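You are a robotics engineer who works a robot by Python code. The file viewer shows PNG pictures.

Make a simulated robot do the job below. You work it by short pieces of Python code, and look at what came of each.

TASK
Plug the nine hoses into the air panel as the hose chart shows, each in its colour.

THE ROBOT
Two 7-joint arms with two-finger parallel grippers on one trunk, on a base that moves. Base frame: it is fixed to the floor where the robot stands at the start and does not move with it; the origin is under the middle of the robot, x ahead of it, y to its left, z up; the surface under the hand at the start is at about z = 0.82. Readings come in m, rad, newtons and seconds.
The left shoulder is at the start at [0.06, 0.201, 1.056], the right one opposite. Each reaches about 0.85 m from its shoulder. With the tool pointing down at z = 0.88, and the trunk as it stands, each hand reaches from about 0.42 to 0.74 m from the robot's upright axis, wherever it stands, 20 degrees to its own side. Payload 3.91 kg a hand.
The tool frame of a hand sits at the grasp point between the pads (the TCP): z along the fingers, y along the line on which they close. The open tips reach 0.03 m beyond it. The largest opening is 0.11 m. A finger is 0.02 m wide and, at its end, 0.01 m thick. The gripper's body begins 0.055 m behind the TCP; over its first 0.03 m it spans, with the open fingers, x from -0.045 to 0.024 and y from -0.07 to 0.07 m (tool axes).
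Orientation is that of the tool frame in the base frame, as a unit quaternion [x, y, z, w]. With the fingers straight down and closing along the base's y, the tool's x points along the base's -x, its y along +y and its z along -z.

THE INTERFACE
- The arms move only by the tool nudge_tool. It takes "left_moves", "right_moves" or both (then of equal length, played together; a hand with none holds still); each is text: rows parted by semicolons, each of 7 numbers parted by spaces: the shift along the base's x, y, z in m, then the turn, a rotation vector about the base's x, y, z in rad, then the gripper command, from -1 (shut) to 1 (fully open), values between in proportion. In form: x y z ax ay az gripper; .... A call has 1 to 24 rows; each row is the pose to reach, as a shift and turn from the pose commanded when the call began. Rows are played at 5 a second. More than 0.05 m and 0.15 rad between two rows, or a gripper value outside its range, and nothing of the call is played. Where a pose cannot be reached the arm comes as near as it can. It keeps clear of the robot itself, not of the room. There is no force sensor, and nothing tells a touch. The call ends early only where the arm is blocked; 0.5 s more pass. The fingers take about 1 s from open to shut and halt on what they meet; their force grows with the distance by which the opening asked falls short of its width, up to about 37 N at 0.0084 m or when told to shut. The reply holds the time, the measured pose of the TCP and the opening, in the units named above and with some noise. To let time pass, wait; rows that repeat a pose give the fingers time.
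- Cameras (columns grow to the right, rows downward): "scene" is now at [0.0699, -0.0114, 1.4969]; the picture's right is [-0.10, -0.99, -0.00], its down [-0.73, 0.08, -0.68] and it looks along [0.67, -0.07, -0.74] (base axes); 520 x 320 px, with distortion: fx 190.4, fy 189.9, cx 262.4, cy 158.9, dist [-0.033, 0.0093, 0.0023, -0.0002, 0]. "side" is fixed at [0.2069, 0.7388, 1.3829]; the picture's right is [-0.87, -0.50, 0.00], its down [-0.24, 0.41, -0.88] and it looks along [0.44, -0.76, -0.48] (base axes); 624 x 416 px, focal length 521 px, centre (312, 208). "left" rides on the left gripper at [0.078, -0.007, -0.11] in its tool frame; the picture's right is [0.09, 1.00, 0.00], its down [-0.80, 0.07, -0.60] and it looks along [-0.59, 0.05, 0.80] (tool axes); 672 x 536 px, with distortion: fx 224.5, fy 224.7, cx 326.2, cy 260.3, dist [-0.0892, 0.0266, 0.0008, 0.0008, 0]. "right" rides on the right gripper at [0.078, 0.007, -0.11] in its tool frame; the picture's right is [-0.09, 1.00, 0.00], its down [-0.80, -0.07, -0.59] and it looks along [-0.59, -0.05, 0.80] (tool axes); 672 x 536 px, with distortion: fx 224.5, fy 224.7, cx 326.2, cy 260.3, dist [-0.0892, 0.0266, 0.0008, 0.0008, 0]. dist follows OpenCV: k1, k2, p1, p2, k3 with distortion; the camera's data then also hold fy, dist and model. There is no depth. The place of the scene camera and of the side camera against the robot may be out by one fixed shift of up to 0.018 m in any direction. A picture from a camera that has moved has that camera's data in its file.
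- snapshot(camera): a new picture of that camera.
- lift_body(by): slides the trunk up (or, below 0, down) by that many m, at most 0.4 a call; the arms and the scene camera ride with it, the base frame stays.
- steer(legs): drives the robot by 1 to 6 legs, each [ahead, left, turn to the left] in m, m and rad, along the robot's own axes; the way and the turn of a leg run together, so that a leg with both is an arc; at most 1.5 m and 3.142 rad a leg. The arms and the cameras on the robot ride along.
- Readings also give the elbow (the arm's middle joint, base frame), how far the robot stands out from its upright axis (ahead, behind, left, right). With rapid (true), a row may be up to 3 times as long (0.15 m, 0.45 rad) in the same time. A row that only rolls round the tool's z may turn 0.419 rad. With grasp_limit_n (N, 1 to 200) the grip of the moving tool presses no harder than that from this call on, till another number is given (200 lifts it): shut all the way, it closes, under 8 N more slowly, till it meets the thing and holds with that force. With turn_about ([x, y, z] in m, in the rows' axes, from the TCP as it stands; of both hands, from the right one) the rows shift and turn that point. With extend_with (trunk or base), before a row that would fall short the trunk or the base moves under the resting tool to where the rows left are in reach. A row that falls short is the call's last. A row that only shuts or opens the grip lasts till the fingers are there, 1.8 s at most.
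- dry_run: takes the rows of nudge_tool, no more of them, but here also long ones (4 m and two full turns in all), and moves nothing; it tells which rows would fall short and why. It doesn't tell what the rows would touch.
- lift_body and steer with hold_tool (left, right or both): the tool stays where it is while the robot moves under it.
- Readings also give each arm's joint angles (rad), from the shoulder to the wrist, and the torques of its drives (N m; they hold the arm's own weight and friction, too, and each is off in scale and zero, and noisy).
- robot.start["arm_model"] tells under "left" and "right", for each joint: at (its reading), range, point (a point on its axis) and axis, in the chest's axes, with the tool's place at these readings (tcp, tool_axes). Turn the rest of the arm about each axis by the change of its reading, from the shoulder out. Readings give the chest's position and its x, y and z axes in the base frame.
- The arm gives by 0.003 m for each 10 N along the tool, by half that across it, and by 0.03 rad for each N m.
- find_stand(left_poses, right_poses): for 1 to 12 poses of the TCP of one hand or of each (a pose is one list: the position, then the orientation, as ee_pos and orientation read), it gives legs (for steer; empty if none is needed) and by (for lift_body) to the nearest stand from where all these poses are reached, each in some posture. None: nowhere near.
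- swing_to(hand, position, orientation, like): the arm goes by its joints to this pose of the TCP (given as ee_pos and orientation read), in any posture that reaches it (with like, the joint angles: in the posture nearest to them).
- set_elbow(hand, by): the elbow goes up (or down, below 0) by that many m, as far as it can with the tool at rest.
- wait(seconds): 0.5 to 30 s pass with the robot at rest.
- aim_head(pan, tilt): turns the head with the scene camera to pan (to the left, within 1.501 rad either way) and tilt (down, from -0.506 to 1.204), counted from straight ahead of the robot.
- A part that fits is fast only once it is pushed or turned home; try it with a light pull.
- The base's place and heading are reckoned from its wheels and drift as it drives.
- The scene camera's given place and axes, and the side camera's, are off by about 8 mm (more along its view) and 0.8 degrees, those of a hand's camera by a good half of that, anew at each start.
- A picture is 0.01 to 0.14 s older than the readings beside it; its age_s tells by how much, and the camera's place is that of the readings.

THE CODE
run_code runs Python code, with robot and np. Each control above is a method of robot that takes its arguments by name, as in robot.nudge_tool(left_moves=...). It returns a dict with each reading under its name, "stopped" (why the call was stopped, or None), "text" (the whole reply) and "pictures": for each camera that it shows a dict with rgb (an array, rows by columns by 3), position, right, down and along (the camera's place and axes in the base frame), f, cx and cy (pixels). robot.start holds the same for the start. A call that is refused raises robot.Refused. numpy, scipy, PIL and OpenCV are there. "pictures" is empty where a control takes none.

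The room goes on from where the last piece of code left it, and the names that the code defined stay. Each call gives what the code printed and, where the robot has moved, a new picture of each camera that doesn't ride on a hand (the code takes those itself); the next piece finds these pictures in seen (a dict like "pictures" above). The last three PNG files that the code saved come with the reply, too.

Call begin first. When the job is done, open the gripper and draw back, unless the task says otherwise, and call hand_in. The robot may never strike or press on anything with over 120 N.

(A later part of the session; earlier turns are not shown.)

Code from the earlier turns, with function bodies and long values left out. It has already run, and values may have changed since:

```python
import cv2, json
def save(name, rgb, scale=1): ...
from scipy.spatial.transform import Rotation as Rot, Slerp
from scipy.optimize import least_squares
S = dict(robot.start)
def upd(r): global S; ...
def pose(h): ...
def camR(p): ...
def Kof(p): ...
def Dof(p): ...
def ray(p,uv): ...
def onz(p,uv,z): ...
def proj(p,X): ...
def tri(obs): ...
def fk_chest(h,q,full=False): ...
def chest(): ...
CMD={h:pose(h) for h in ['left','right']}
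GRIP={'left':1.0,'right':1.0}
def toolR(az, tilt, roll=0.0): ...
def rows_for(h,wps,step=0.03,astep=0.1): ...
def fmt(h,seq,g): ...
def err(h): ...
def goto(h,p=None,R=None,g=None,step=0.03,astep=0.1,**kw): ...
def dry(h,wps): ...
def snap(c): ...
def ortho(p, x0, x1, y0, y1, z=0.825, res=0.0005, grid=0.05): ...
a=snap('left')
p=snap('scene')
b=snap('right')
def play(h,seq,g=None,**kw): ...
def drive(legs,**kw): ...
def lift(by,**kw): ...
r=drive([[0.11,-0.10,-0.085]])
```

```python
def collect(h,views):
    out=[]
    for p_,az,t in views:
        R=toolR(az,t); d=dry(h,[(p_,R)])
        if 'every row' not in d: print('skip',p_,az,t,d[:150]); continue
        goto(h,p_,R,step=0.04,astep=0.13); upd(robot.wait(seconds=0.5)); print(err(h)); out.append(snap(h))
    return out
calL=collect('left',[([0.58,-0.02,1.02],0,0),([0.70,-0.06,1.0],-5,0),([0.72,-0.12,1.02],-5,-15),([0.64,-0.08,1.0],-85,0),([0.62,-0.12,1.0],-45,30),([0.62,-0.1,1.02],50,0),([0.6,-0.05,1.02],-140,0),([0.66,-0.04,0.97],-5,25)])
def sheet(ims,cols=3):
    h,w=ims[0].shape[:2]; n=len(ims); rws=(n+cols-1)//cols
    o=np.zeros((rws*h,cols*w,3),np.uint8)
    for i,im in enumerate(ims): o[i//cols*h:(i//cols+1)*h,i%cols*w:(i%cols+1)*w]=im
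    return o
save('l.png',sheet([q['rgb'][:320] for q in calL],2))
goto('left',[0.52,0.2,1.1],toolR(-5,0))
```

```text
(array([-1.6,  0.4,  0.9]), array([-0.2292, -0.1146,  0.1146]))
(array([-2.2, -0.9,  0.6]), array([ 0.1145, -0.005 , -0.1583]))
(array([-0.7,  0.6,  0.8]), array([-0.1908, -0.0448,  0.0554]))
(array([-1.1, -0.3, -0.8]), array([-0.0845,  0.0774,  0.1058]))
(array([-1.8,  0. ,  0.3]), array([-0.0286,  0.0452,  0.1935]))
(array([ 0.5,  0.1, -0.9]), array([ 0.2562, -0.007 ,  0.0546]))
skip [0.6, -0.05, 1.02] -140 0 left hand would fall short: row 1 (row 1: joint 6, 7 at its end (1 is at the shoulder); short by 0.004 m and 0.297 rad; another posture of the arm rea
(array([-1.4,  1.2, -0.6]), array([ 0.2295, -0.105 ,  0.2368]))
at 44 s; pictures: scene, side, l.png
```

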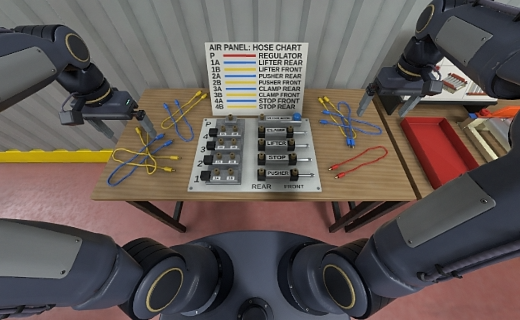

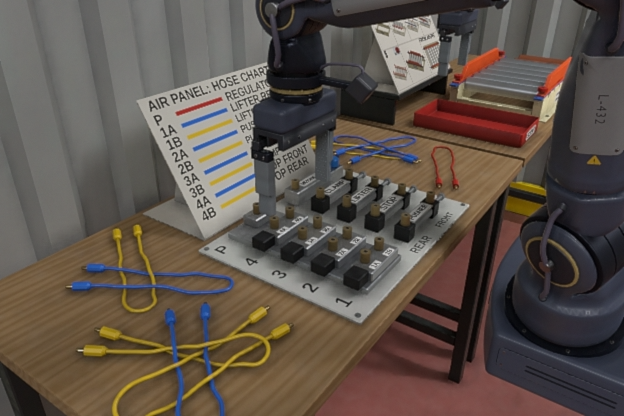

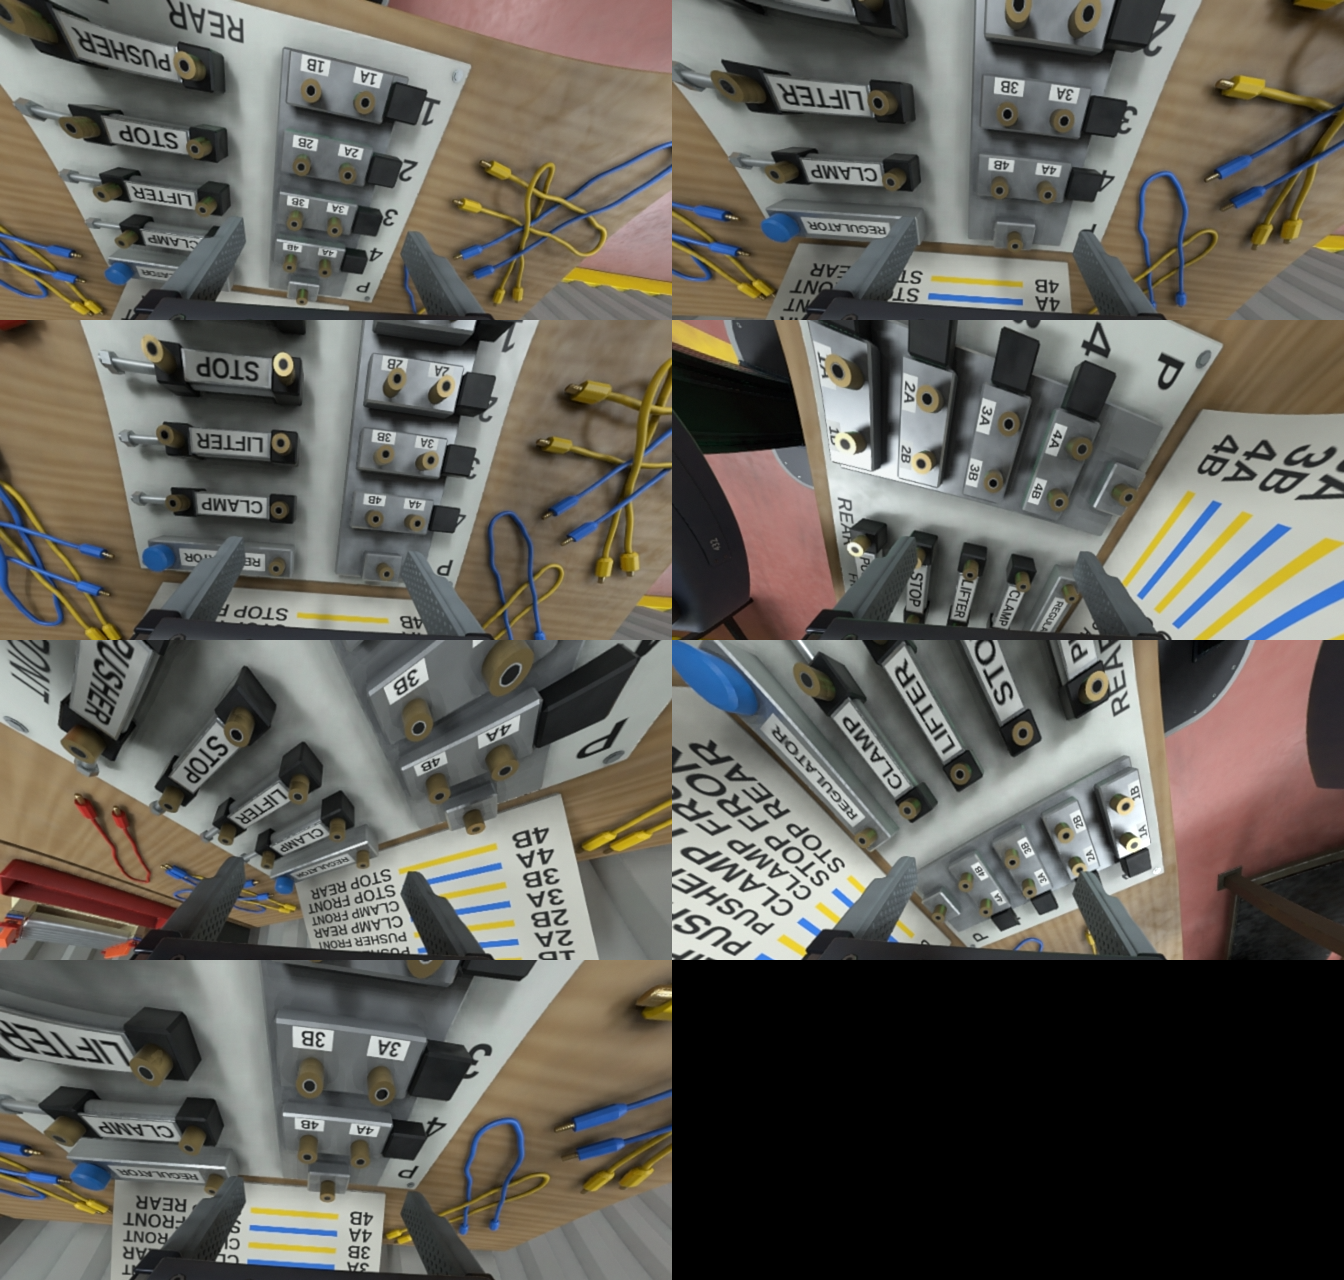

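```python
calR=collect('right',[([0.56,-0.25,1.02],-5,0),([0.69,-0.22,1.0],-5,0),([0.70,-0.15,1.02],-5,-15),([0.62,-0.17,1.0],75,0),([0.6,-0.14,1.0],35,30),([0.6,-0.18,1.02],-60,0),([0.58,-0.2,1.02],130,0),([0.64,-0.22,0.97],-5,25)])
save('r.png',sheet([q['rgb'][:320] for q in calR],2))
goto('right',[0.5,-0.45,1.1],toolR(-5,0))
```

```text
(array([-2. ,  0.4,  1.2]), array([-0.234 , -0.1045,  0.1852]))
(array([-0.5,  0.7, -0.2]), array([-0.1145,  0.005 ,  0.1852]))
(array([-0.3,  0.4,  0.9]), array([-0.0419,  0.0774,  0.2634]))
(array([-1.8,  1.4, -0.4]), array([-0.2304,  0.112 ,  0.2978]))
(array([-1.3, -0.3,  1. ]), array([0.188 , 0.1499, 0.1333]))
(array([-0.6,  1.2,  1.4]), array([ 0.0992, -0.0573, -0.0015]))
skip [0.58, -0.2, 1.02] 130 0 right hand would fall short: row 1 (row 1: joint 6, 7 at its end (1 is at the shoulder); short by 0.004 m and 0.401 rad; another posture of the arm re
(array([0.3, 0.5, 0.8]), array([-0.1524,  0.2725, -0.0843]))
at 65 s; pictures: scene, side, r.png
```

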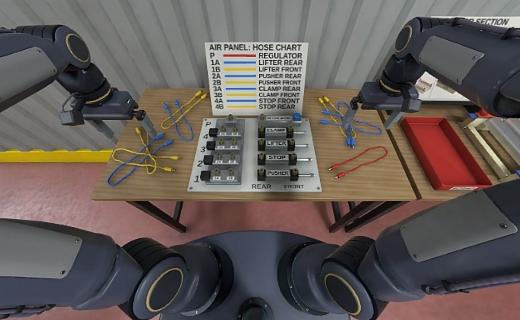

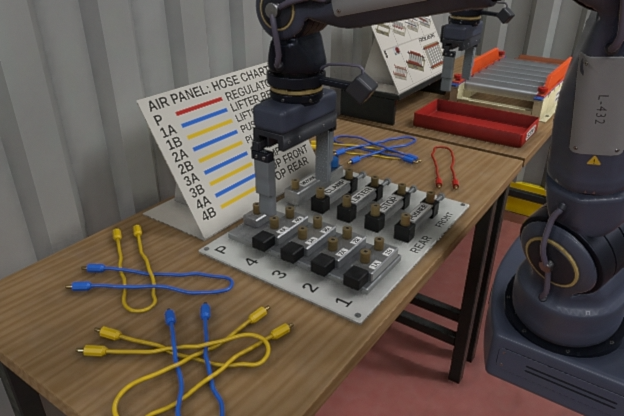

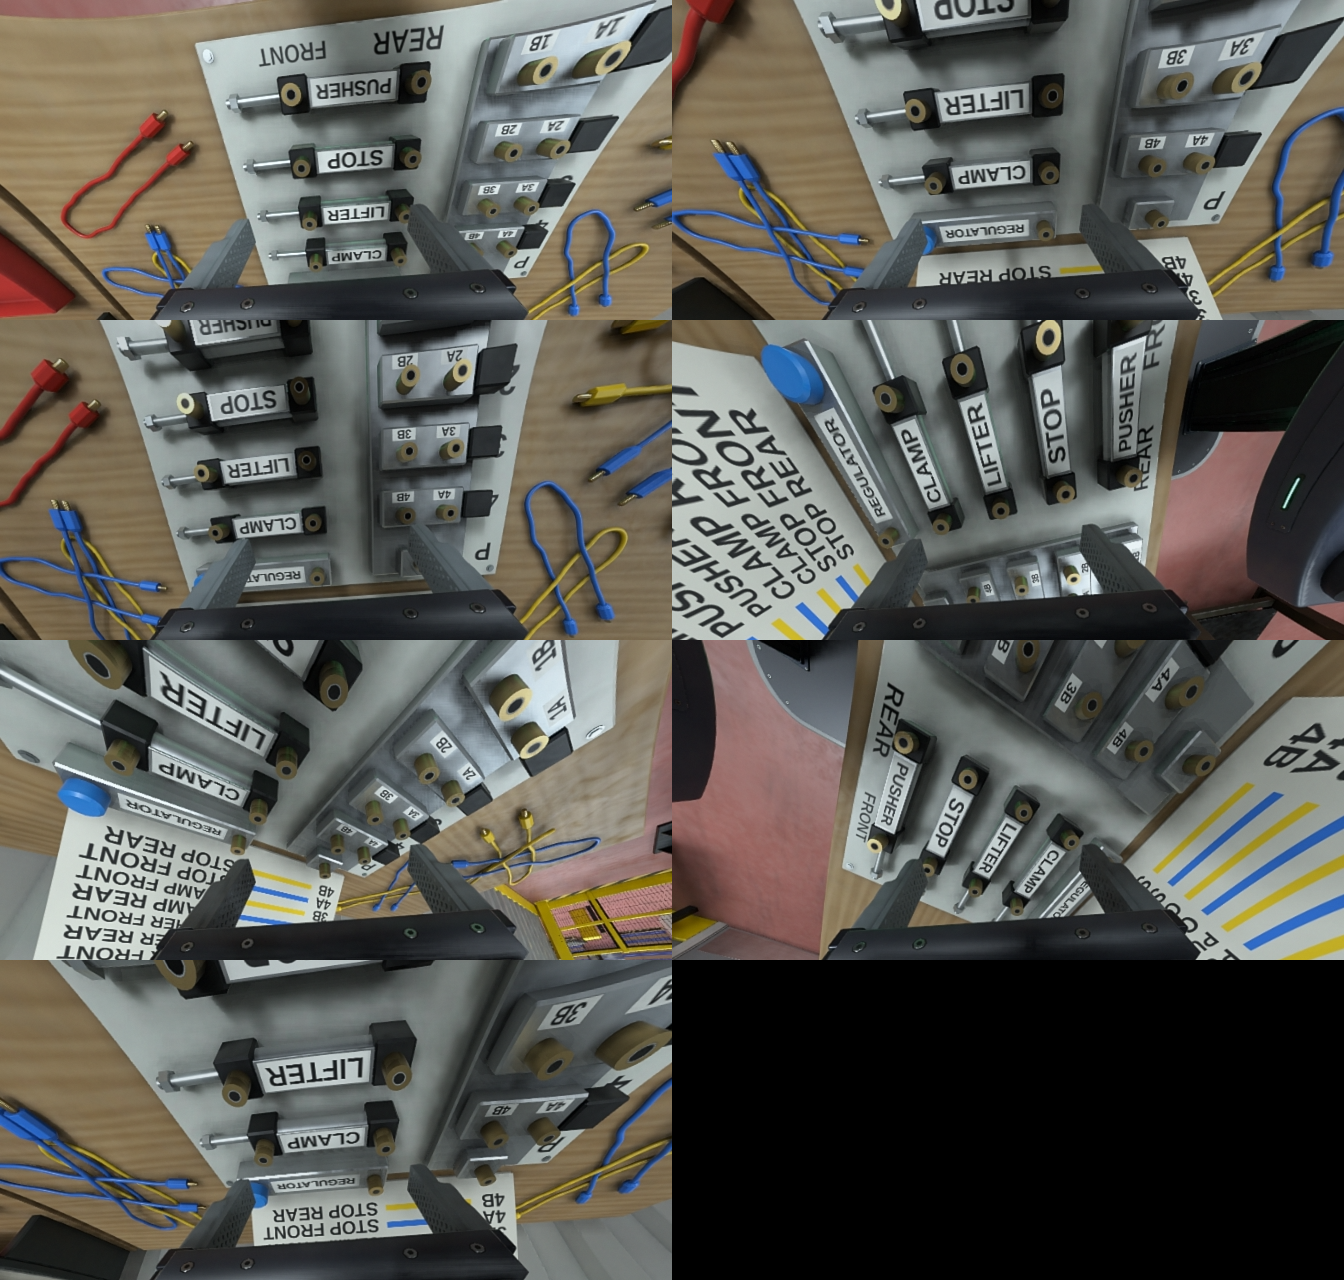

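```python
a0=np.radians(-4.8); u=np.array([np.cos(a0),np.sin(a0),0]); v=np.array([-np.sin(a0),np.cos(a0),0]); o=np.array([0.506,0.013,0.870])
PORT={}
for i in range(4):
    PORT['%dA'%(i+1)]=o+u*0.07*i; PORT['%dB'%(i+1)]=o+u*0.07*i-v*0.051
for i,n in enumerate(['PUSHER','STOP','LIFTER','CLAMP']):
    PORT[n+'_R']=o+u*0.07*i-v*0.163; PORT[n+'_F']=o+u*0.07*i-v*0.286
PORT['P']=o+u*0.28-v*0.0255; PORT['REG']=o+u*0.28-v*0.163
def patch(p,X,half=0.016,res=0.0002):
    n=int(round(half/res)); g=np.arange(-n,n+1)*res
    A,B=np.meshgrid(-g,-g,indexing='ij'); P=np.c_[X[0]+A.ravel(),X[1]+B.ravel(),np.full(A.size,X[2])]
    uv=proj(p,P).astype(np.float32)
    return cv2.remap(np.ascontiguousarray(p['rgb']),uv[:,0].reshape(A.shape),uv[:,1].reshape(A.shape),cv2.INTER_CUBIC),uv.reshape(A.shape+(2,))
ims=[]
for q in [calL[2],calR[2]]:
    for k in PORT: 
        im,_=patch(q,PORT[k]); im=im.copy(); cv2.putText(im,k,(2,12),0,0.45,(255,255,255),1); cv2.drawMarker(im,(80,80),(255,0,0),0,8,1); ims.append(im)
save('l.png',sheet(ims,9))
```

```text
at 65 s; pictures: l.png
```

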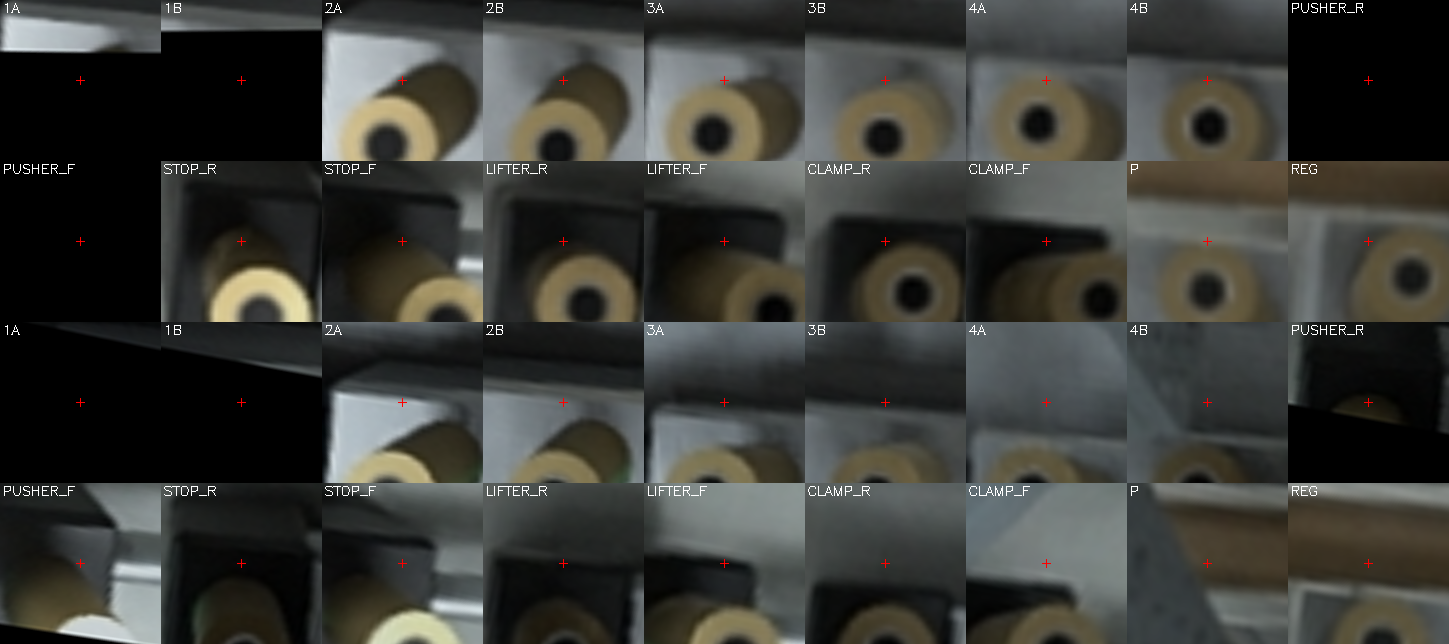

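```python
from scipy.ndimage import gaussian_filter
def find_port(p,X,search=0.02,res=0.00025):
    c=(X-np.array(p['position']))@camR(p)
    if c[2]<0.03 or np.hypot(c[0],c[1])/c[2]>1.9: return None
    half=search+0.009
    im,uv=patch(p,X,half,res); g=im.astype(np.float32); gray=0.6*g[...,0]+0.4*g[...,1]
    n=int(round(0.0082/res)); yy,xx=np.mgrid[-n:n+1,-n:n+1]*res; rr=np.hypot(xx,yy)
    T=gaussian_filter((rr>0.0038).astype(np.float32),0.0006/res); M=(rr<=0.0082).astype(np.float32)
    Tm=(T-(T*M).sum()/M.sum())*M
    f=lambda I,K: cv2.matchTemplate(I,K.astype(np.float32),cv2.TM_CCORR)
    s1=f(gray,M); s2=f(gray*gray,M); var=np.maximum(s2-s1*s1/M.sum(),M.sum()*4.)
    sc=f(gray,Tm)/np.sqrt(var*(Tm*Tm).sum())
    ring=((rr>0.0055)&(rr<=0.0082)).astype(np.float32); rb=f(g[...,0]-g[...,2],ring)/np.maximum(f(g[...,0],ring),1)
    sc2=np.where(rb>0.12,sc,-1)
    i,j=np.unravel_index(np.argmax(sc2),sc.shape)
    if not(0<i<sc.shape[0]-1 and 0<j<sc.shape[1]-1): return None
    di=0.5*(sc[i-1,j]-sc[i+1,j])/(sc[i-1,j]-2*sc[i,j]+sc[i+1,j]); dj=0.5*(sc[i,j-1]-sc[i,j+1])/(sc[i,j-1]-2*sc[i,j]+sc[i,j+1])
    N=int(round(half/res)); Y=np.array([X[0]-(i+n+np.clip(di,-1,1)-N)*res,X[1]-(j+n+np.clip(dj,-1,1)-N)*res,X[2]])
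    px=proj(p,Y)[0]; H,W=p['rgb'].shape[:2]
    if not(8<px[0]<W-8 and 8<px[1]<H-8): return None
    return px,float(sc2[i,j]),Y
for k in PORT: PORT[k]=PORT[k]+np.array([-0.012,-0.003,0.003])
names=list(PORT)
def camfix(p,cal):
    # cal: 6-vector in the camera's own frame (shift, rotvec)
    q=dict(p); R=camR(p); q['position']=np.array(p['position'])+R@cal[:3]; R2=R@Rot.from_rotvec(cal[3:6]).as_matrix()
    q['right'],q['down'],q['along']=R2[:,0],R2[:,1],R2[:,2]; return q
CAL={'left':np.zeros(6),'right':np.zeros(6)}
def detect_all(pics,search,thr=0.85):
    ob=[]
    for p in pics:
        q=camfix(p,CAL[p['cam']])
        for k in names:
            d=find_port(q,PORT[k],search)
            if d and d[1]>thr: ob.append((p,k,d[0]))
    return ob
def BA(ob):
    def unpack(x): return {'left':x[:6],'right':x[6:12]},{k:x[12+3*i:15+3*i] for i,k in enumerate(names)}
    ids={}
    for p,k,uv in ob: ids.setdefault(p['id'],[p,[],[]]); ids[p['id']][1].append(k); ids[p['id']][2].append(uv)
    def res(x):
        C,P=unpack(x)
        return np.concatenate([(proj(camfix(p,C[p['cam']]),np.array([P[k] for k in ks]))-np.array(uvs)).ravel() for p,ks,uvs in ids.values()])
    x0=np.r_[CAL['left'],CAL['right'],np.concatenate([PORT[k] for k in names])]
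    s=least_squares(res,x0,loss='soft_l1',f_scale=0.5,x_scale=0.001); C,P=unpack(s.x)
    r=res(s.x).reshape(-1,2); i=0
    for p,ks,uvs in ids.values(): print(p['cam'],p['id'],len(ks),r[i:i+len(ks)].mean(0),r[i:i+len(ks)].std(0)); i+=len(ks)
    return C,P
for sr in [0.02,0.006]:
    ob=detect_all(calL+calR,sr); print(len(ob)); CAL,PORT=BA(ob)
print(CAL)
for k in names: print(k,PORT[k])
```

```text
169
left 4 15 [0.0561 1.1001] [0.3473 0.5976]
left 5 10 [ 0.1831 -0.0236] [0.4522 0.214 ]
left 6 14 [-0.3068 -0.6548] [0.4694 0.3893]
left 7 12 [-0.0589  0.1712] [0.2402 0.3007]
left 8 13 [-0.1603 -0.0322] [0.5328 0.2148]
left 9 14 [0.125 0.142] [0.2278 0.2905]
left 10 9 [ 0.4127 -0.4902] [0.7642 0.326 ]
right 11 15 [-0.3164 -0.198 ] [0.3048 0.1713]
right 12 10 [0.0601 0.3899] [0.2795 0.1917]
right 13 11 [ 0.6748 -0.059 ] [0.23   0.2469]
right 14 10 [0.0032 0.4874] [0.3314 0.3688]
right 15 15 [-0.0682 -0.2078] [0.2506 0.1477]
right 16 11 [ 0.1201 -0.1088] [0.1238 0.1664]
right 17 10 [-0.1433  0.108 ] [0.3106 0.1229]
165
left 4 15 [0.021  1.1052] [0.3554 0.5941]
left 5 9 [ 0.2458 -0.0119] [0.4458 0.2393]
left 6 14 [-0.322  -0.6392] [0.4616 0.3787]
left 7 11 [-0.0518  0.1547] [0.2432 0.2826]
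left 8 13 [-0.1647 -0.02  ] [0.5294 0.2108]
left 9 14 [0.1339 0.1243] [0.2548 0.2605]
left 10 9 [ 0.4393 -0.4629] [0.7359 0.3093]
right 11 14 [-0.3305 -0.2179] [0.3204 0.1722]
right 12 9 [0.0197 0.3835] [0.2878 0.1971]
right 13 11 [ 0.6735 -0.0539] [0.203 0.255]
right 14 10 [0.0128 0.5065] [0.3243 0.3541]
right 15 15 [-0.0553 -0.2044] [0.2589 0.1338]
right 16 11 [ 0.1298 -0.1034] [0.111  0.1629]
right 17 10 [-0.1378  0.1244] [0.3012 0.1117]
{'left': array([-0.0009, -0.0043,  0.0044, -0.0037,  0.0108, -0.0077]), 'right': array([-0.0024,  0.0059,  0.0015, -0.0014,  0.0027, -0.0006])}
1A [0.4986 0.0077 0.8822]
1B [ 0.4944 -0.0421  0.8826]
2A [0.5663 0.0022 0.8818]
2B [ 0.5622 -0.0476  0.8816]
3A [ 0.6339 -0.0032  0.8819]
3B [ 0.6298 -0.0531  0.8821]
4A [ 0.7015 -0.0089  0.8819]
4B [ 0.6974 -0.0587  0.8821]
PUSHER_R [ 0.4855 -0.1518  0.8819]
PUSHER_F [ 0.4757 -0.2704  0.8832]
STOP_R [ 0.5533 -0.1571  0.882 ]
STOP_F [ 0.5437 -0.2766  0.8818]
LIFTER_R [ 0.6209 -0.1625  0.8824]
LIFTER_F [ 0.6109 -0.2816  0.8833]
CLAMP_R [ 0.6884 -0.1682  0.8826]
CLAMP_F [ 0.6787 -0.2873  0.8828]
P [ 0.7642 -0.039   0.8819]
REG [ 0.7568 -0.1758  0.8825]
at 65 s; pictures: none, as the robot has not moved
```

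```python
def layout(w):
    pitch,dB,dR,dF,dP,dG,pp=w
    L={}
    for i in range(4):
        L['%dA'%(i+1)]=[pitch*i,0,0]; L['%dB'%(i+1)]=[pitch*i,-dB,0]
    for i,n in enumerate(['PUSHER','STOP','LIFTER','CLAMP']):
        L[n+'_R']=[pitch*i,-dR,0]; L[n+'_F']=[pitch*i,-dF,0]
    L['P']=[pp,-dP,0]; L['REG']=[4*pitch,-dG,0]
    return {k:np.array(v,float) for k,v in L.items()}
def place(L,pan):
    R=Rot.from_euler('z',pan[3]); return {k:R.apply(v)+pan[:3] for k,v in L.items()}
def camfix(p,cal,dp=None):
    q=dict(p); R=camR(p); pos=np.array(p['position'])+R@cal[:3]; R2=R@Rot.from_rotvec(cal[3:6]).as_matrix()
    if dp is not None:
        dR=Rot.from_rotvec(dp[3:]).as_matrix(); pos=p['tp']+dR@(pos-p['tp'])+dp[:3]; R2=dR@R2
    q['position']=pos; q['right'],q['down'],q['along']=R2[:,0],R2[:,1],R2[:,2]
    if len(cal)>6:
        q['f']=p['f']*(1+cal[6]); q['fy']=p['fy']*(1+cal[6]); q['cx']=p['cx']+cal[7]*200; q['cy']=p['cy']+cal[8]*200
    return q
ids={}
for p,k,uv in ob: ids.setdefault(p['id'],[p,[],[]]); ids[p['id']][1].append(k); ids[p['id']][2].append(uv)
V=list(ids.values())
def res(x,show=False):
    C={'left':x[:9],'right':x[9:18]}; P=place(layout(x[22:29]),x[18:22]); out=[]
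    for i,(p,ks,uvs) in enumerate(V):
        dp=x[29+6*i:35+6*i]; r=(proj(camfix(p,C[p['cam']],dp),np.array([P[k] for k in ks]))-np.array(uvs))
        if show: print(p['cam'],p['id'],r.std(0),dp[:3]*1000,np.degrees(dp[3:]))
        out+= [r.ravel()/0.15,dp[:3]/0.0006,dp[3:]/0.002]
    out+=[x[6:9]/0.01,x[15:18]/0.01]
    return np.concatenate(out)
x0=np.r_[CAL['left'][:6],0,0,0,CAL['right'][:6],0,0,0,PORT['1A'],-0.082,0.068,0.05,0.16,0.28,0.025,0.162,0.269,np.zeros(6*len(V))]
s=least_squares(res,x0,loss='soft_l1',f_scale=2,x_scale=0.001); x=s.x; res(x,True)
print(x[:9],x[9:18],x[18:22],x[22:29],sep='\n')
```

```text
left 4 [0.0429 0.0584] [ 1.4248  0.276  -0.393 ] [-0.0904 -0.0623 -0.0268]
left 5 [0.0396 0.0618] [ 0.107  -0.2742 -1.127 ] [ 0.0541 -0.066   0.0477]
left 6 [0.0569 0.1805] [-0.5105 -0.2286  0.3613] [-0.0627  0.0846  0.0015]
left 7 [0.1771 0.0469] [0.1554 0.0353 0.6366] [0.0193 0.0241 0.0087]
left 8 [0.0449 0.0994] [ 0.1683 -0.6091 -0.8096] [-0.0024  0.067   0.0221]
left 9 [0.1277 0.1071] [-0.0512 -0.1906  0.5127] [0.0897 0.079  0.0011]
left 10 [0.0406 0.1411] [-0.8188  0.5497  0.5859] [ 0.0543 -0.0079 -0.0377]
right 11 [0.0596 0.0355] [-0.4364 -0.0771 -0.409 ] [-0.0443  0.0019  0.0924]
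right 12 [0.0474 0.2264] [ 0.3516  0.082  -0.3477] [-0.0512  0.0264  0.0015]
right 13 [0.0554 0.1746] [0.0525 0.6369 0.1597] [-0.035   0.016  -0.0499]
right 14 [0.1403 0.0761] [-0.0591  0.4116  1.2543] [0.0413 0.0937 0.0199]
right 15 [0.083 0.112] [ 0.1903 -0.0407 -0.3416] [ 0.0429 -0.0568  0.0129]
right 16 [0.0401 0.0608] [-0.0569  0.0408 -0.0351] [-0.0174  0.024   0.    ]
right 17 [0.0782 0.1381] [-0.2026 -0.6013  0.0192] [ 0.0722  0.0519 -0.0377]
[-0.0013 -0.0033  0.0043 -0.0002  0.0087 -0.0034  0.0007 -0.002  -0.0008]
[-0.0031  0.0057  0.0011  0.0005  0.0012  0.0037  0.0005 -0.0031 -0.0028]
[ 0.4988  0.0081  0.8824 -0.085 ]
[0.068  0.0499 0.1598 0.2797 0.025  0.1618 0.2687]
at 65 s; pictures: none, as the robot has not moved
```

```python
LAY=layout([0.068,0.05,0.16,0.28,0.025,0.162,0.269])
def res(x):
    C={'left':x[:6],'right':x[6:12]}; P=place(LAY,x[12:16]); out=[]
    for i,(p,ks,uvs) in enumerate(V):
        dp=x[16+6*i:22+6*i]; r=(proj(camfix(p,C[p['cam']],dp),np.array([P[k] for k in ks]))-np.array(uvs))
        out+= [r.ravel()/0.15,dp[:3]/0.0006,dp[3:]/0.002]
    return np.concatenate(out)
s=least_squares(res,np.r_[x[:6],x[9:15],x[18:22],x[29:]],loss='soft_l1',f_scale=2,x_scale=0.001)
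CAL={'left':s.x[:6],'right':s.x[6:12]}; PAN=s.x[12:16].copy(); PORT=place(LAY,PAN); print(CAL,PAN)
def shot(c):
    p=snap(c); return camfix(p,CAL[c]) if c in CAL else p
def crop(p,X,half=50,scale=5,marks=(),rot=False):
    c=proj(p,X)[0] if len(X)==3 else np.array(X,float)
    c=np.round(c); M=np.array([[scale,0,-(c[0]-half)*scale],[0,scale,-(c[1]-half)*scale]],float)
    im=cv2.warpAffine(np.ascontiguousarray(p['rgb']),M,(int(2*half*scale),int(2*half*scale)),flags=cv2.INTER_CUBIC)
    st=10 if half<=60 else 20
    for t in range(int(np.ceil((c[0]-half)/st))*st,int(c[0]+half),st):
        uu=int((t-c[0]+half)*scale); cv2.line(im,(uu,0),(uu,6),(255,255,255),1); cv2.putText(im,str(t),(uu-11,18),0,0.35,(255,255,255),1)
    for t in range(int(np.ceil((c[1]-half)/st))*st,int(c[1]+half),st):
        vv=int((t-c[1]+half)*scale); cv2.line(im,(0,vv),(6,vv),(255,255,255),1); cv2.putText(im,str(t),(8,vv+4),0,0.35,(255,255,255),1)
    for m in marks:
        q=(proj(p,m)[0]-c+half)*scale; cv2.drawMarker(im,(int(round(q[0])),int(round(q[1]))),(0,255,0),0,7,1)
    return im
goto('right',[0.53,-0.44,0.93],toolR(-5,0)); upd(robot.wait(seconds=0.5)); a=shot('right')
goto('right',[0.48,-0.43,0.92],toolR(70,0)); upd(robot.wait(seconds=0.5)); b=shot('right')
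save('l.png',np.hstack([ortho(q,0.43,0.55,-0.50,-0.38,z=0.828,res=0.0002,grid=0.02) for q in (a,b)]))
save('r.png',np.hstack([a['rgb'],b['rgb']]))
```

```text
{'left': array([-0.0008, -0.0028,  0.0041, -0.0002,  0.0084, -0.0032]), 'right': array([-0.0026,  0.006 ,  0.0006, -0.0017,  0.0012,  0.0038])} [ 0.4988  0.0083  0.8826 -0.0855]
at 71 s; pictures: scene, side, l.png, r.png
```

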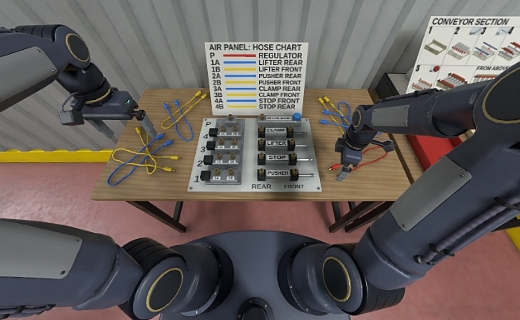

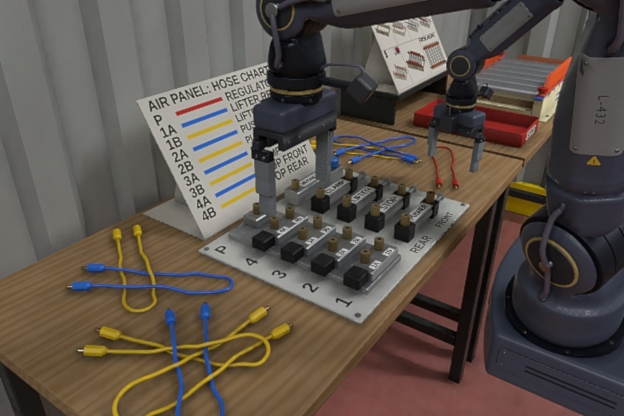

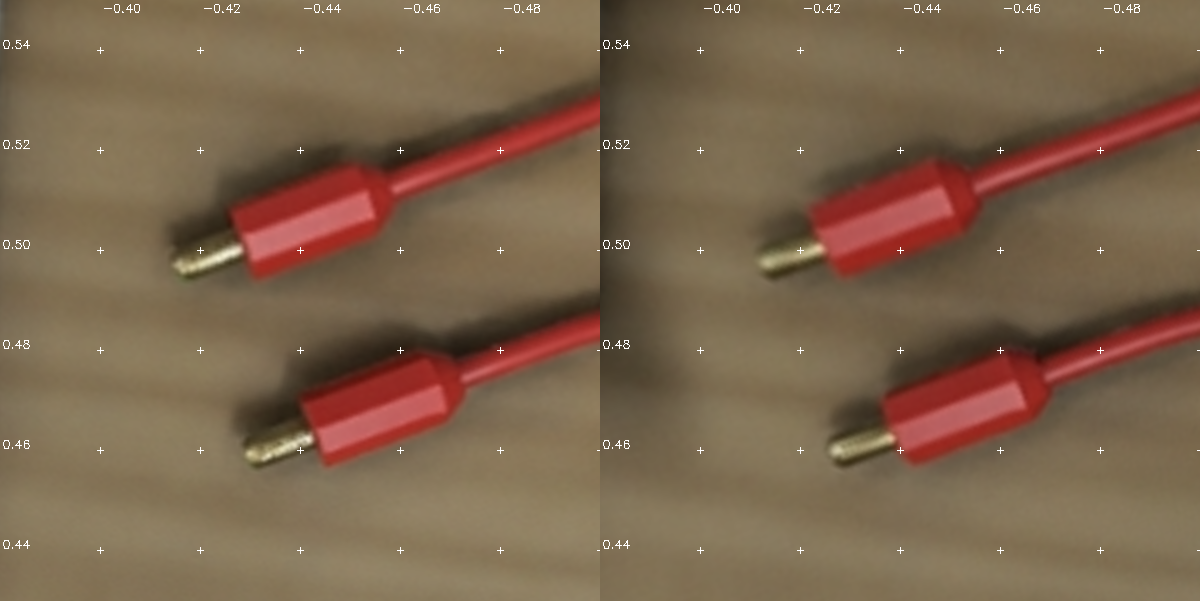

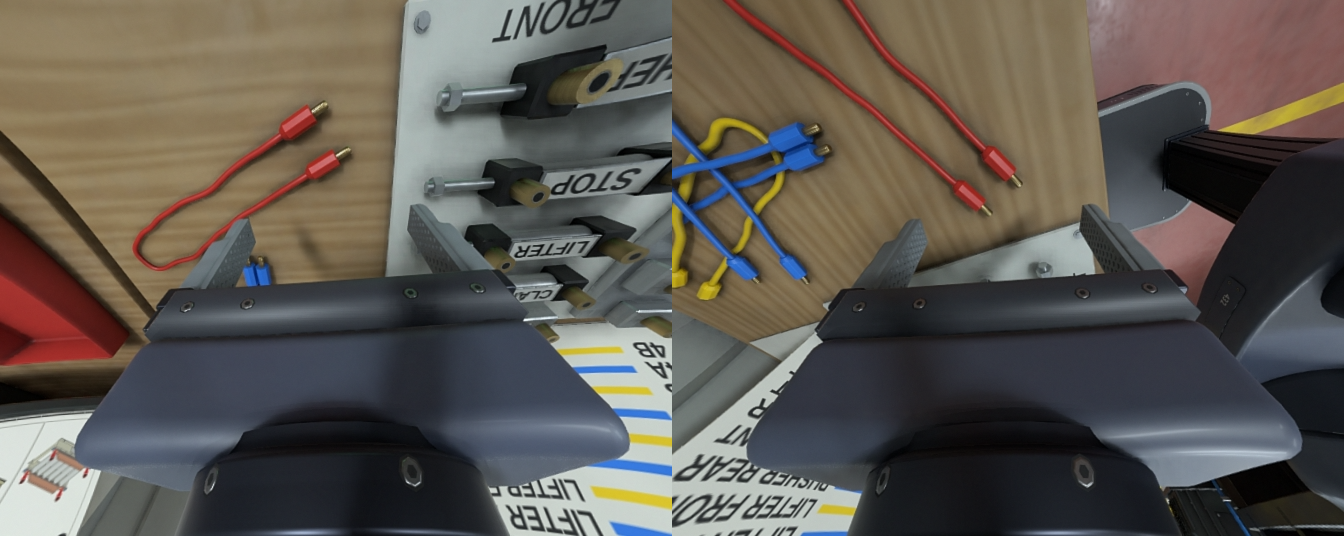

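```python
def sweep(p1,p2,box,zs,res=0.0005,hp=6):
    out=[]
    for z in zs:
        I=[ortho(q,*box,z=z,res=res,grid=0).astype(np.float32) for q in(p1,p2)]
        I=[gaussian_filter(i,(1,1,0))-gaussian_filter(i,(hp,hp,0)) for i in I]
        out.append((I[0]*I[1]).sum()/np.sqrt((I[0]**2).sum()*(I[1]**2).sum()))
    return zs[int(np.argmax(out))],max(out)
zs=np.arange(0.81,0.85,0.0005)
print('plug',sweep(a,b,(0.45,0.52,-0.47,-0.40),zs))
c11=camfix(calR[0],CAL['right'])
print('plug',sweep(a,c11,(0.45,0.52,-0.47,-0.40),zs),sweep(b,c11,(0.45,0.52,-0.47,-0.40),zs))
print('hose',sweep(a,c11,(0.48,0.6,-0.7,-0.5),zs))
c15=camfix(calR[4],CAL['right']); c14=camfix(calR[3],CAL['right']); c16=camfix(calR[5],CAL['right'])
print('REAR text',sweep(c11,c16,(0.42,0.46,-0.19,-0.11),zs))
print('panel screw',sweep(c11,a,(0.405,0.435,-0.365,-0.335),zs))
def toolpt(p,x): return p['tp']+p['tR'].apply(x)
l=shot('left')
ims=[]
for q in (a,l):
    for sg in (-1,1):
        ims.append(crop(q,toolpt(q,[0,sg*0.06,0.02]),30,6,[toolpt(q,[sx,sg*sy,0.03]) for sx in(-0.01,0.01) for sy in (0.055,0.065)]))
save('l.png',sheet(ims,4))
```

```text
plug (np.float64(0.8394999999999968), np.float32(0.88421404))
plug (np.float64(0.828499999999998), np.float32(0.62863463)) (np.float64(0.8314999999999977), np.float32(0.5245776))
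hose (np.float64(0.8224999999999987), np.float32(0.76642346))
REAR text (np.float64(0.8304999999999978), np.float32(0.8935611))
panel screw (np.float64(0.8119999999999998), np.float32(0.55421925))
at 71 s; pictures: l.png
```

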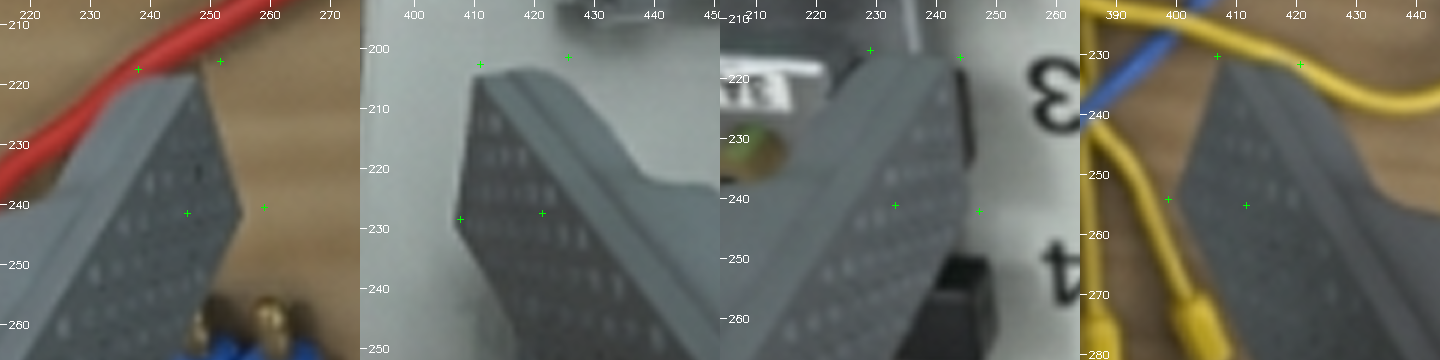

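```python
def locate(q,search=0.006,skip=(),thr=0.85,verbose=False):
    # q: calibrated picture; refine its pose on the free ports; returns picture, dp, n
    ks=[];uvs=[]
    for k in names:
        if k in skip: continue
        d=find_port(q,PORT[k],search)
        if d and d[1]>thr: ks.append(k); uvs.append(d[0])
    if not ks: return q,np.zeros(6),[]
    P=np.array([PORT[k] for k in ks]); uvs=np.array(uvs); sg=max(0.001,search/5)
    f=lambda dp: np.r_[((proj(camfix(q,np.zeros(6),dp),P)-uvs)/0.2).ravel(),dp[:3]/sg,dp[3:]/(sg*2.5)]
    s=least_squares(f,np.zeros(6),loss='soft_l1',f_scale=1.5,x_scale=0.001); q2=camfix(q,np.zeros(6),s.x)
    if verbose: print('locate',q['cam'],ks,'dp',s.x[:3]*1000,np.degrees(s.x[3:]),'rms',(proj(q2,P)-uvs).std())
    return q2,s.x,ks
LL=[locate(camfix(p,CAL['left']))[0] for p in calL]; RR=[locate(camfix(p,CAL['right']))[0] for p in calR]
a2=locate(a,verbose=True)[0]
print('red plug',sweep(a2,RR[0],(0.45,0.52,-0.47,-0.40),zs),'hose',sweep(a2,RR[0],(0.48,0.6,-0.7,-0.5),zs))
print('REAR',sweep(RR[0],RR[5],(0.42,0.46,-0.19,-0.11),zs),sweep(RR[0],LL[0],(0.42,0.46,-0.19,-0.11),zs))
print('P text',sweep(LL[1],LL[3],(0.75,0.80,0.04,0.085),zs),sweep(LL[2],LL[3],(0.75,0.80,0.04,0.085),zs))
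print('blue loop',sweep(LL[1],RR[0],(0.67,0.75,0.11,0.2),zs),sweep(LL[1],LL[6],(0.67,0.75,0.11,0.2),zs),sweep(LL[2],RR[2],(0.67,0.75,0.11,0.2),zs))
print('yellow plug',sweep(LL[0],LL[2],(0.53,0.62,0.14,0.24),zs))
print('wood',sweep(LL[0],LL[2],(0.5,0.68,0.118,0.15),zs,hp=12),sweep(RR[0],RR[2],(0.52,0.7,-0.44,-0.39),zs,hp=12))
```

```text
locate right ['PUSHER_F', 'STOP_F', 'LIFTER_R', 'LIFTER_F', 'CLAMP_R'] dp [0.0177 0.9636 0.4691] [-0.0695  0.1356  0.0705] rms 0.1067678359542234
red plug (np.float64(0.8294999999999979), np.float32(0.6248412)) hose (np.float64(0.8229999999999986), np.float32(0.7559993))
REAR (np.float64(0.828999999999998), np.float32(0.90308386)) (np.float64(0.828499999999998), np.float32(0.7652099))
P text (np.float64(0.8264999999999982), np.float32(0.63365036)) (np.float64(0.828499999999998), np.float32(0.9281785))
blue loop (np.float64(0.8244999999999985), np.float32(0.91750556)) (np.float64(0.8244999999999985), np.float32(0.943863)) (np.float64(0.8204999999999989), np.float32(0.9537866))
yellow plug (np.float64(0.828999999999998), np.float32(0.47472623))
wood (np.float64(0.8204999999999989), np.float32(0.7003625)) (np.float64(0.8214999999999988), np.float32(0.60590345))
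at 71 s; pictures: none, as the robot has not moved
```

```python
from scipy.spatial import ConvexHull
ZT=0.821; ZP=0.828; TIP=0.027
def cmask(rgb,col):
    f=rgb.astype(np.float32); R,G,B=f[...,0],f[...,1],f[...,2]
    if col=='red': s=((R-G)/(R+G+10)-0.22)/0.10
    elif col=='blue': s=((B-R)/(B+R+10)-0.17)/0.22
    else: s=((np.minimum(R,G)-B)/((R+G)/2+10)-0.48)/0.18
    return np.clip(0.5+0.5*s,0,1)
def basis(d):
    a=np.cross(d,[0.31,0.57,0.76]); a/=np.linalg.norm(a); return a,np.cross(d,a)
_t=np.linspace(0,2*np.pi,20,endpoint=False)
def rings(B,d,spec):
    a,b=basis(d); return np.concatenate([B+d*s+r*(np.outer(np.cos(_t),a)+np.outer(np.sin(_t),b)) for s,r in spec])
BODY=[(0.013,0.0073),(-0.013,0.0073),(-0.018,0.0035)]; HOSE=[(-0.018,0.0025),(-0.030,0.0025)]; STEM=[(0.013,0.0028),(0.0245,0.0028),(0.0265,0.0017),(0.027,0.0003)]
def sd_hull(pts,pix):
    e=ConvexHull(pts).equations; return (pix@e[:,:2].T+e[:,2]).max(1)
def fingers(q,gap):
    out=[]
    for sg in(-1,1):
        out.append(np.array([toolpt(q,[sx,sg*(gap/2+t),z]) for sx in(-0.0105,0.0105) for t,z in((0,0.0305),(0.010,0.0305),(0,-0.055),(0.016,-0.055),(0.016,-0.01))]))
    return out
def dirv(az,el=0): az,el=np.radians([az,el]); return np.array([np.cos(az)*np.cos(el),np.sin(az)*np.cos(el),np.sin(el)])
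def fit_plug(pics,col,fun,x0,prior,occl=None,soft=(2.5,0.7)):
    # fun(x)->(B,d) in the base frame (or a list, one per picture)
    x=np.array(x0,float)
    def BD(x,i):
        r=fun(x); return r[i] if isinstance(r,list) else r
    for sf in soft:
        D=[]
        for i,q in enumerate(pics):
            B,d=BD(x,i); uv=proj(q,rings(B,d,BODY)); H,W=q['rgb'].shape[:2]; m=3+3*sf
            lo=np.maximum(np.floor(uv.min(0)-m),0).astype(int); hi=np.minimum(np.ceil(uv.max(0)+m),[W-1,H-1]).astype(int)
            U,Vv=np.meshgrid(np.arange(lo[0],hi[0]+1),np.arange(lo[1],hi[1]+1)); pix=np.c_[U.ravel(),Vv.ravel()].astype(float)
            keep=sd_hull(uv,pix)<m
            if occl is not None:
                for F in occl[i]: keep&=sd_hull(proj(q,F),pix)>0.5
            M=cmask(q['rgb'],col)[Vv.ravel(),U.ravel()]
            D.append((pix[keep],M[keep]))
        def f(x):
            o=[]
            for i,q in enumerate(pics):
                B,d=BD(x,i); pix,M=D[i]
                sd=np.minimum(sd_hull(proj(q,rings(B,d,BODY)),pix),sd_hull(proj(q,rings(B,d,HOSE)),pix))
                o.append(1/(1+np.exp(np.clip(sd/sf*1.5,-30,30)))-M)
            return np.r_[np.concatenate(o),(x-np.array(x0))/np.array(prior)]
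        s=least_squares(f,x,x_scale=np.minimum(prior,np.array(prior)*0+1e9),diff_step=None,max_nfev=40); x=s.x
    return x,float(np.sqrt(np.mean(s.fun**2)))
def overlay(q,B,d,half=40,scale=5,marks=(),centre=None):
    cen=B+d*0.005 if centre is None else centre
    im=crop(q,cen,half,scale,marks); c=np.round(proj(q,cen)[0])
    for spec in(BODY,STEM):
        uv=(proj(q,rings(B,d,spec))-c+half)*scale; hl=uv[ConvexHull(uv).vertices]
        cv2.polylines(im,[np.round(hl*16).astype(np.int32)],True,(0,255,255),1,cv2.LINE_AA,4)
    return im
def fit_table(q,col,x,y,az,z=ZP,occl=None,soft=(4,2,0.7)):
    r,e=fit_plug([q],col,lambda w:(np.array([w[0],w[1],z]),dirv(w[2])),[x,y,az],[0.01,0.01,20],occl=occl,soft=soft)
    print('plug %.4f %.4f az %.1f  rms %.3f'%(*r,e)); return np.array([r[0],r[1],z]),r[2]
ims=[]
for q in(a,b):
    for g in[(0.506,-0.44,110),(0.468,-0.454,110)]:
        B,az=fit_table(q,'red',*g); ims.append(overlay(q,B,dirv(az),35,5))
save('l.png',sheet(ims,4))
def dn(th): th=np.radians(th); return np.array([np.sin(th),0,np.cos(th)]),np.array([np.cos(th),0,-np.sin(th)])
def Btool(th,hn=0.0062,b=0.003):
    d,n=dn(th); return np.array([-0.01,0,0.03])+hn*n+b*d
def grasp_pose(B,az,th,**k):
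    R=toolR(az,90-th,180); return np.array(B)-R.apply(Btool(th,**k)),R
gp,gR=grasp_pose([0.506,-0.44,ZP],110,38); print(gp)
up=np.array([0,0,1.])
print(dry('right',[(CMD['right'][0]+up*0.08,CMD['right'][1]),(gp+up*0.15,toolR(-10,0)),(gp+up*0.1,gR),(gp,gR)]))
```

```text
plug 0.5058 -0.4406 az 111.1  rms 0.239
plug 0.4685 -0.4547 az 111.1  rms 0.236
plug 0.5063 -0.4379 az 111.2  rms 0.199
plug 0.4688 -0.4521 az 110.9  rms 0.231
[ 0.513  -0.4592  0.8481]
every row is in reach
at 71 s; pictures: scene, side, l.png
```

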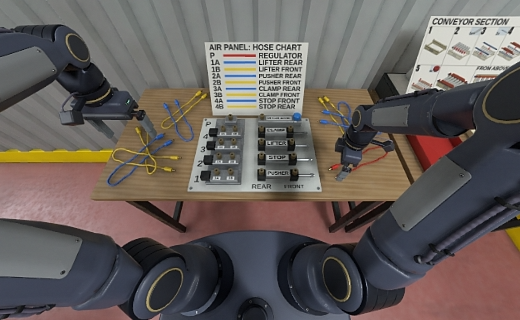

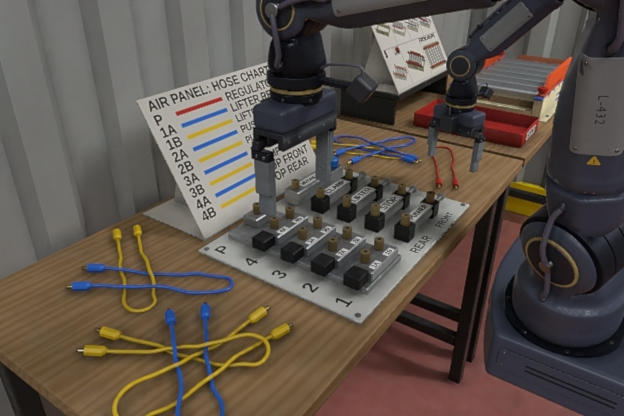

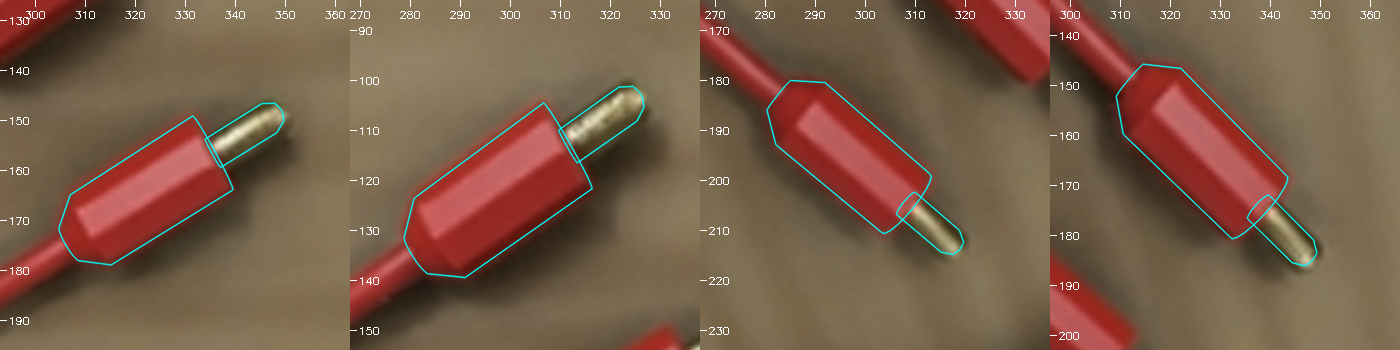

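```python
def G(gap): return float(np.clip(2*gap/0.11-1,-1,1))
def path(h,wps,g=None,step=0.035,astep=0.12,check=True):
    if check:
        d=dry(h,wps)
        if 'every row' not in d: print('DRY',d); return False
    return play(h,rows_for(h,wps,step,astep),g)
def settle(t=0.5): upd(robot.wait(seconds=t))
TH=38
path('right',[(CMD['right'][0]+up*0.08,CMD['right'][1]),(gp+up*0.15,toolR(-10,0)),(gp+up*0.1,gR),(gp+up*0.04,gR)],g=G(0.032))
settle(); print(err('right'),S['right_finger_gap'],S['right_joint angles'],S['right_elbow'])
a=shot('right'); B,az=fit_table(a,'red',0.506,-0.44,111,occl=[fingers(a,S['right_finger_gap'])])
save('l.png',np.hstack([a['rgb'][:500],overlay(a,B,dirv(az),50,5)]))
```

```text
(array([-1.6058, -1.0516, -0.35  ]), array([0.171 , 0.0097, 0.1173])) 0.0318 [0.236, 0.913, -0.538, 1.309, 0.548, 1.651, 0.347] [0.3952, -0.4569, 1.231]
plug 0.5052 -0.4372 az 111.8  rms 0.253
at 79 s; pictures: scene, side, l.png
```

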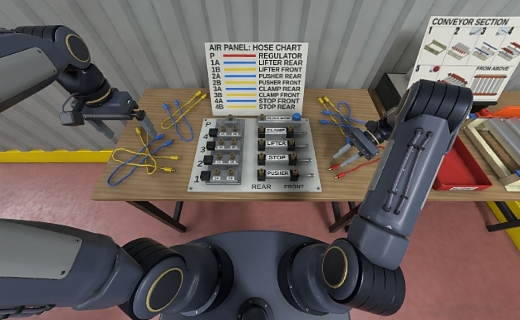

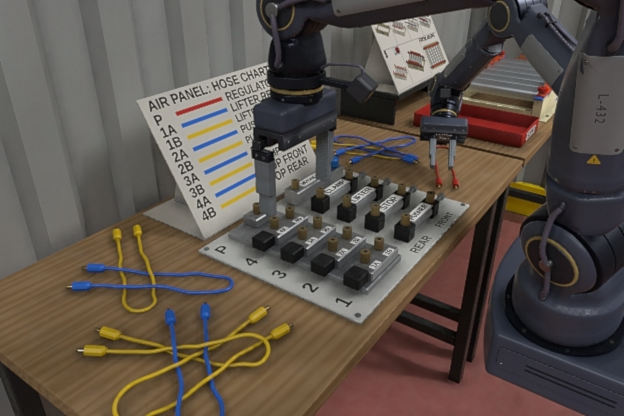

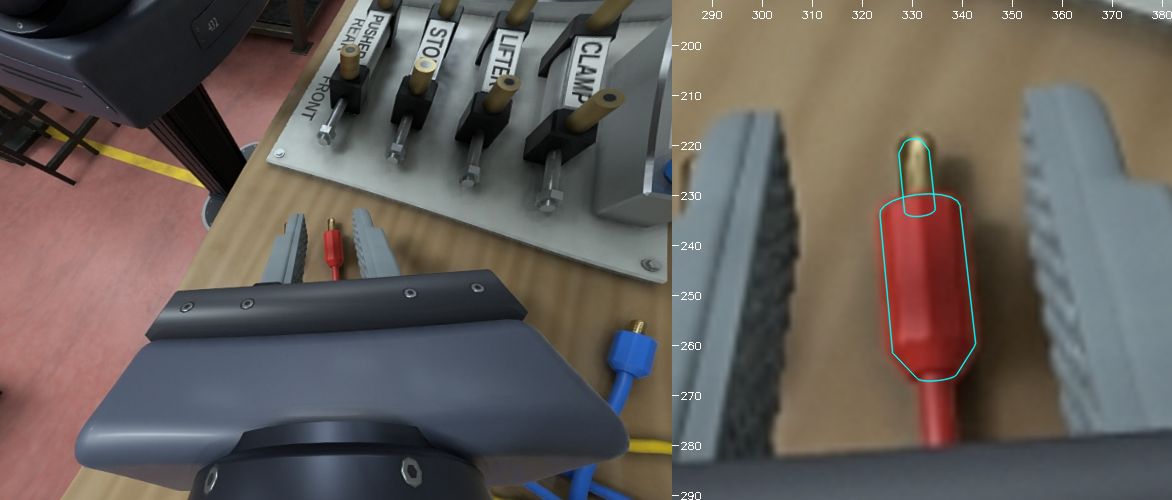

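```python
TIP=0.028; STEM=[(0.013,0.0028),(0.0255,0.0028),(0.0275,0.0017),(0.028,0.0003)]
def servo(h,p,R,n=1,step=0.015,rot=True):
    # move so that the measured pose becomes (p,R)
    for i in range(n):
        mp,mR=pose(h); dR=R*mR.inv()
        if not goto(h,CMD[h][0]+np.array(p)-mp,(dR*CMD[h][1]) if rot else CMD[h][1],step=step): return False
    return True
gp,gR=grasp_pose(B,az,TH)
servo('right',gp+up*0.006,gR,2)
for i in range(8):
    goto('right',CMD['right'][0]-up*0.001)
    mp,mR=pose('right'); print(i,'corner z %.4f'%(mp+mR.apply([-0.01,0,0.03]))[2],err('right')[0],np.array(S['right_joint torques']))
a=shot('right'); B,az=fit_table(a,'red',B[0],B[1],az,occl=[fingers(a,S['right_finger_gap'])])
print(a['tR'].inv().apply(B-a['tp']),Btool(TH))
save('l.png',overlay(a,B,dirv(az),50,6))
```

```text
0 corner z 0.8267 [-0.4545  1.322   1.6501] [ -5.07 -16.8    0.16  -4.21   0.29   0.75  -0.02]
1 corner z 0.8251 [0.0455 1.122  1.0501] [ -5.51 -16.83   0.16  -3.72   0.32   0.71  -0.03]
2 corner z 0.8227 [-0.6545  0.622  -0.3499] [ -5.24 -16.65   0.07  -3.72   0.27   0.71  -0.04]
3 corner z 0.8211 [-1.5545  0.422  -0.9499] [ -5.03 -16.64   0.09  -3.79   0.25   0.7   -0.04]
4 corner z 0.8213 [-1.1545  0.722   0.2501] [ -5.03 -16.66   0.05  -3.77   0.25   0.72  -0.04]
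5 corner z 0.8207 [-0.6545  0.622   0.6501] [ -5.11 -16.9    0.09  -4.18   0.27   0.75  -0.02]
6 corner z 0.8207 [-0.6545  0.622   1.6501] [ -6.04 -15.89   0.48  -2.99   0.32   0.54   0.02]
7 corner z 0.8206 [-0.5545  0.722   2.5501] [ -4.92 -14.47   0.58  -3.3    0.26   0.23  -0.02]
plug 0.5056 -0.4384 az 110.6  rms 0.307
[-0.0033  0.0009  0.0266] [-0.0033  0.      0.0285]
at 84 s; pictures: scene, side, l.png
```

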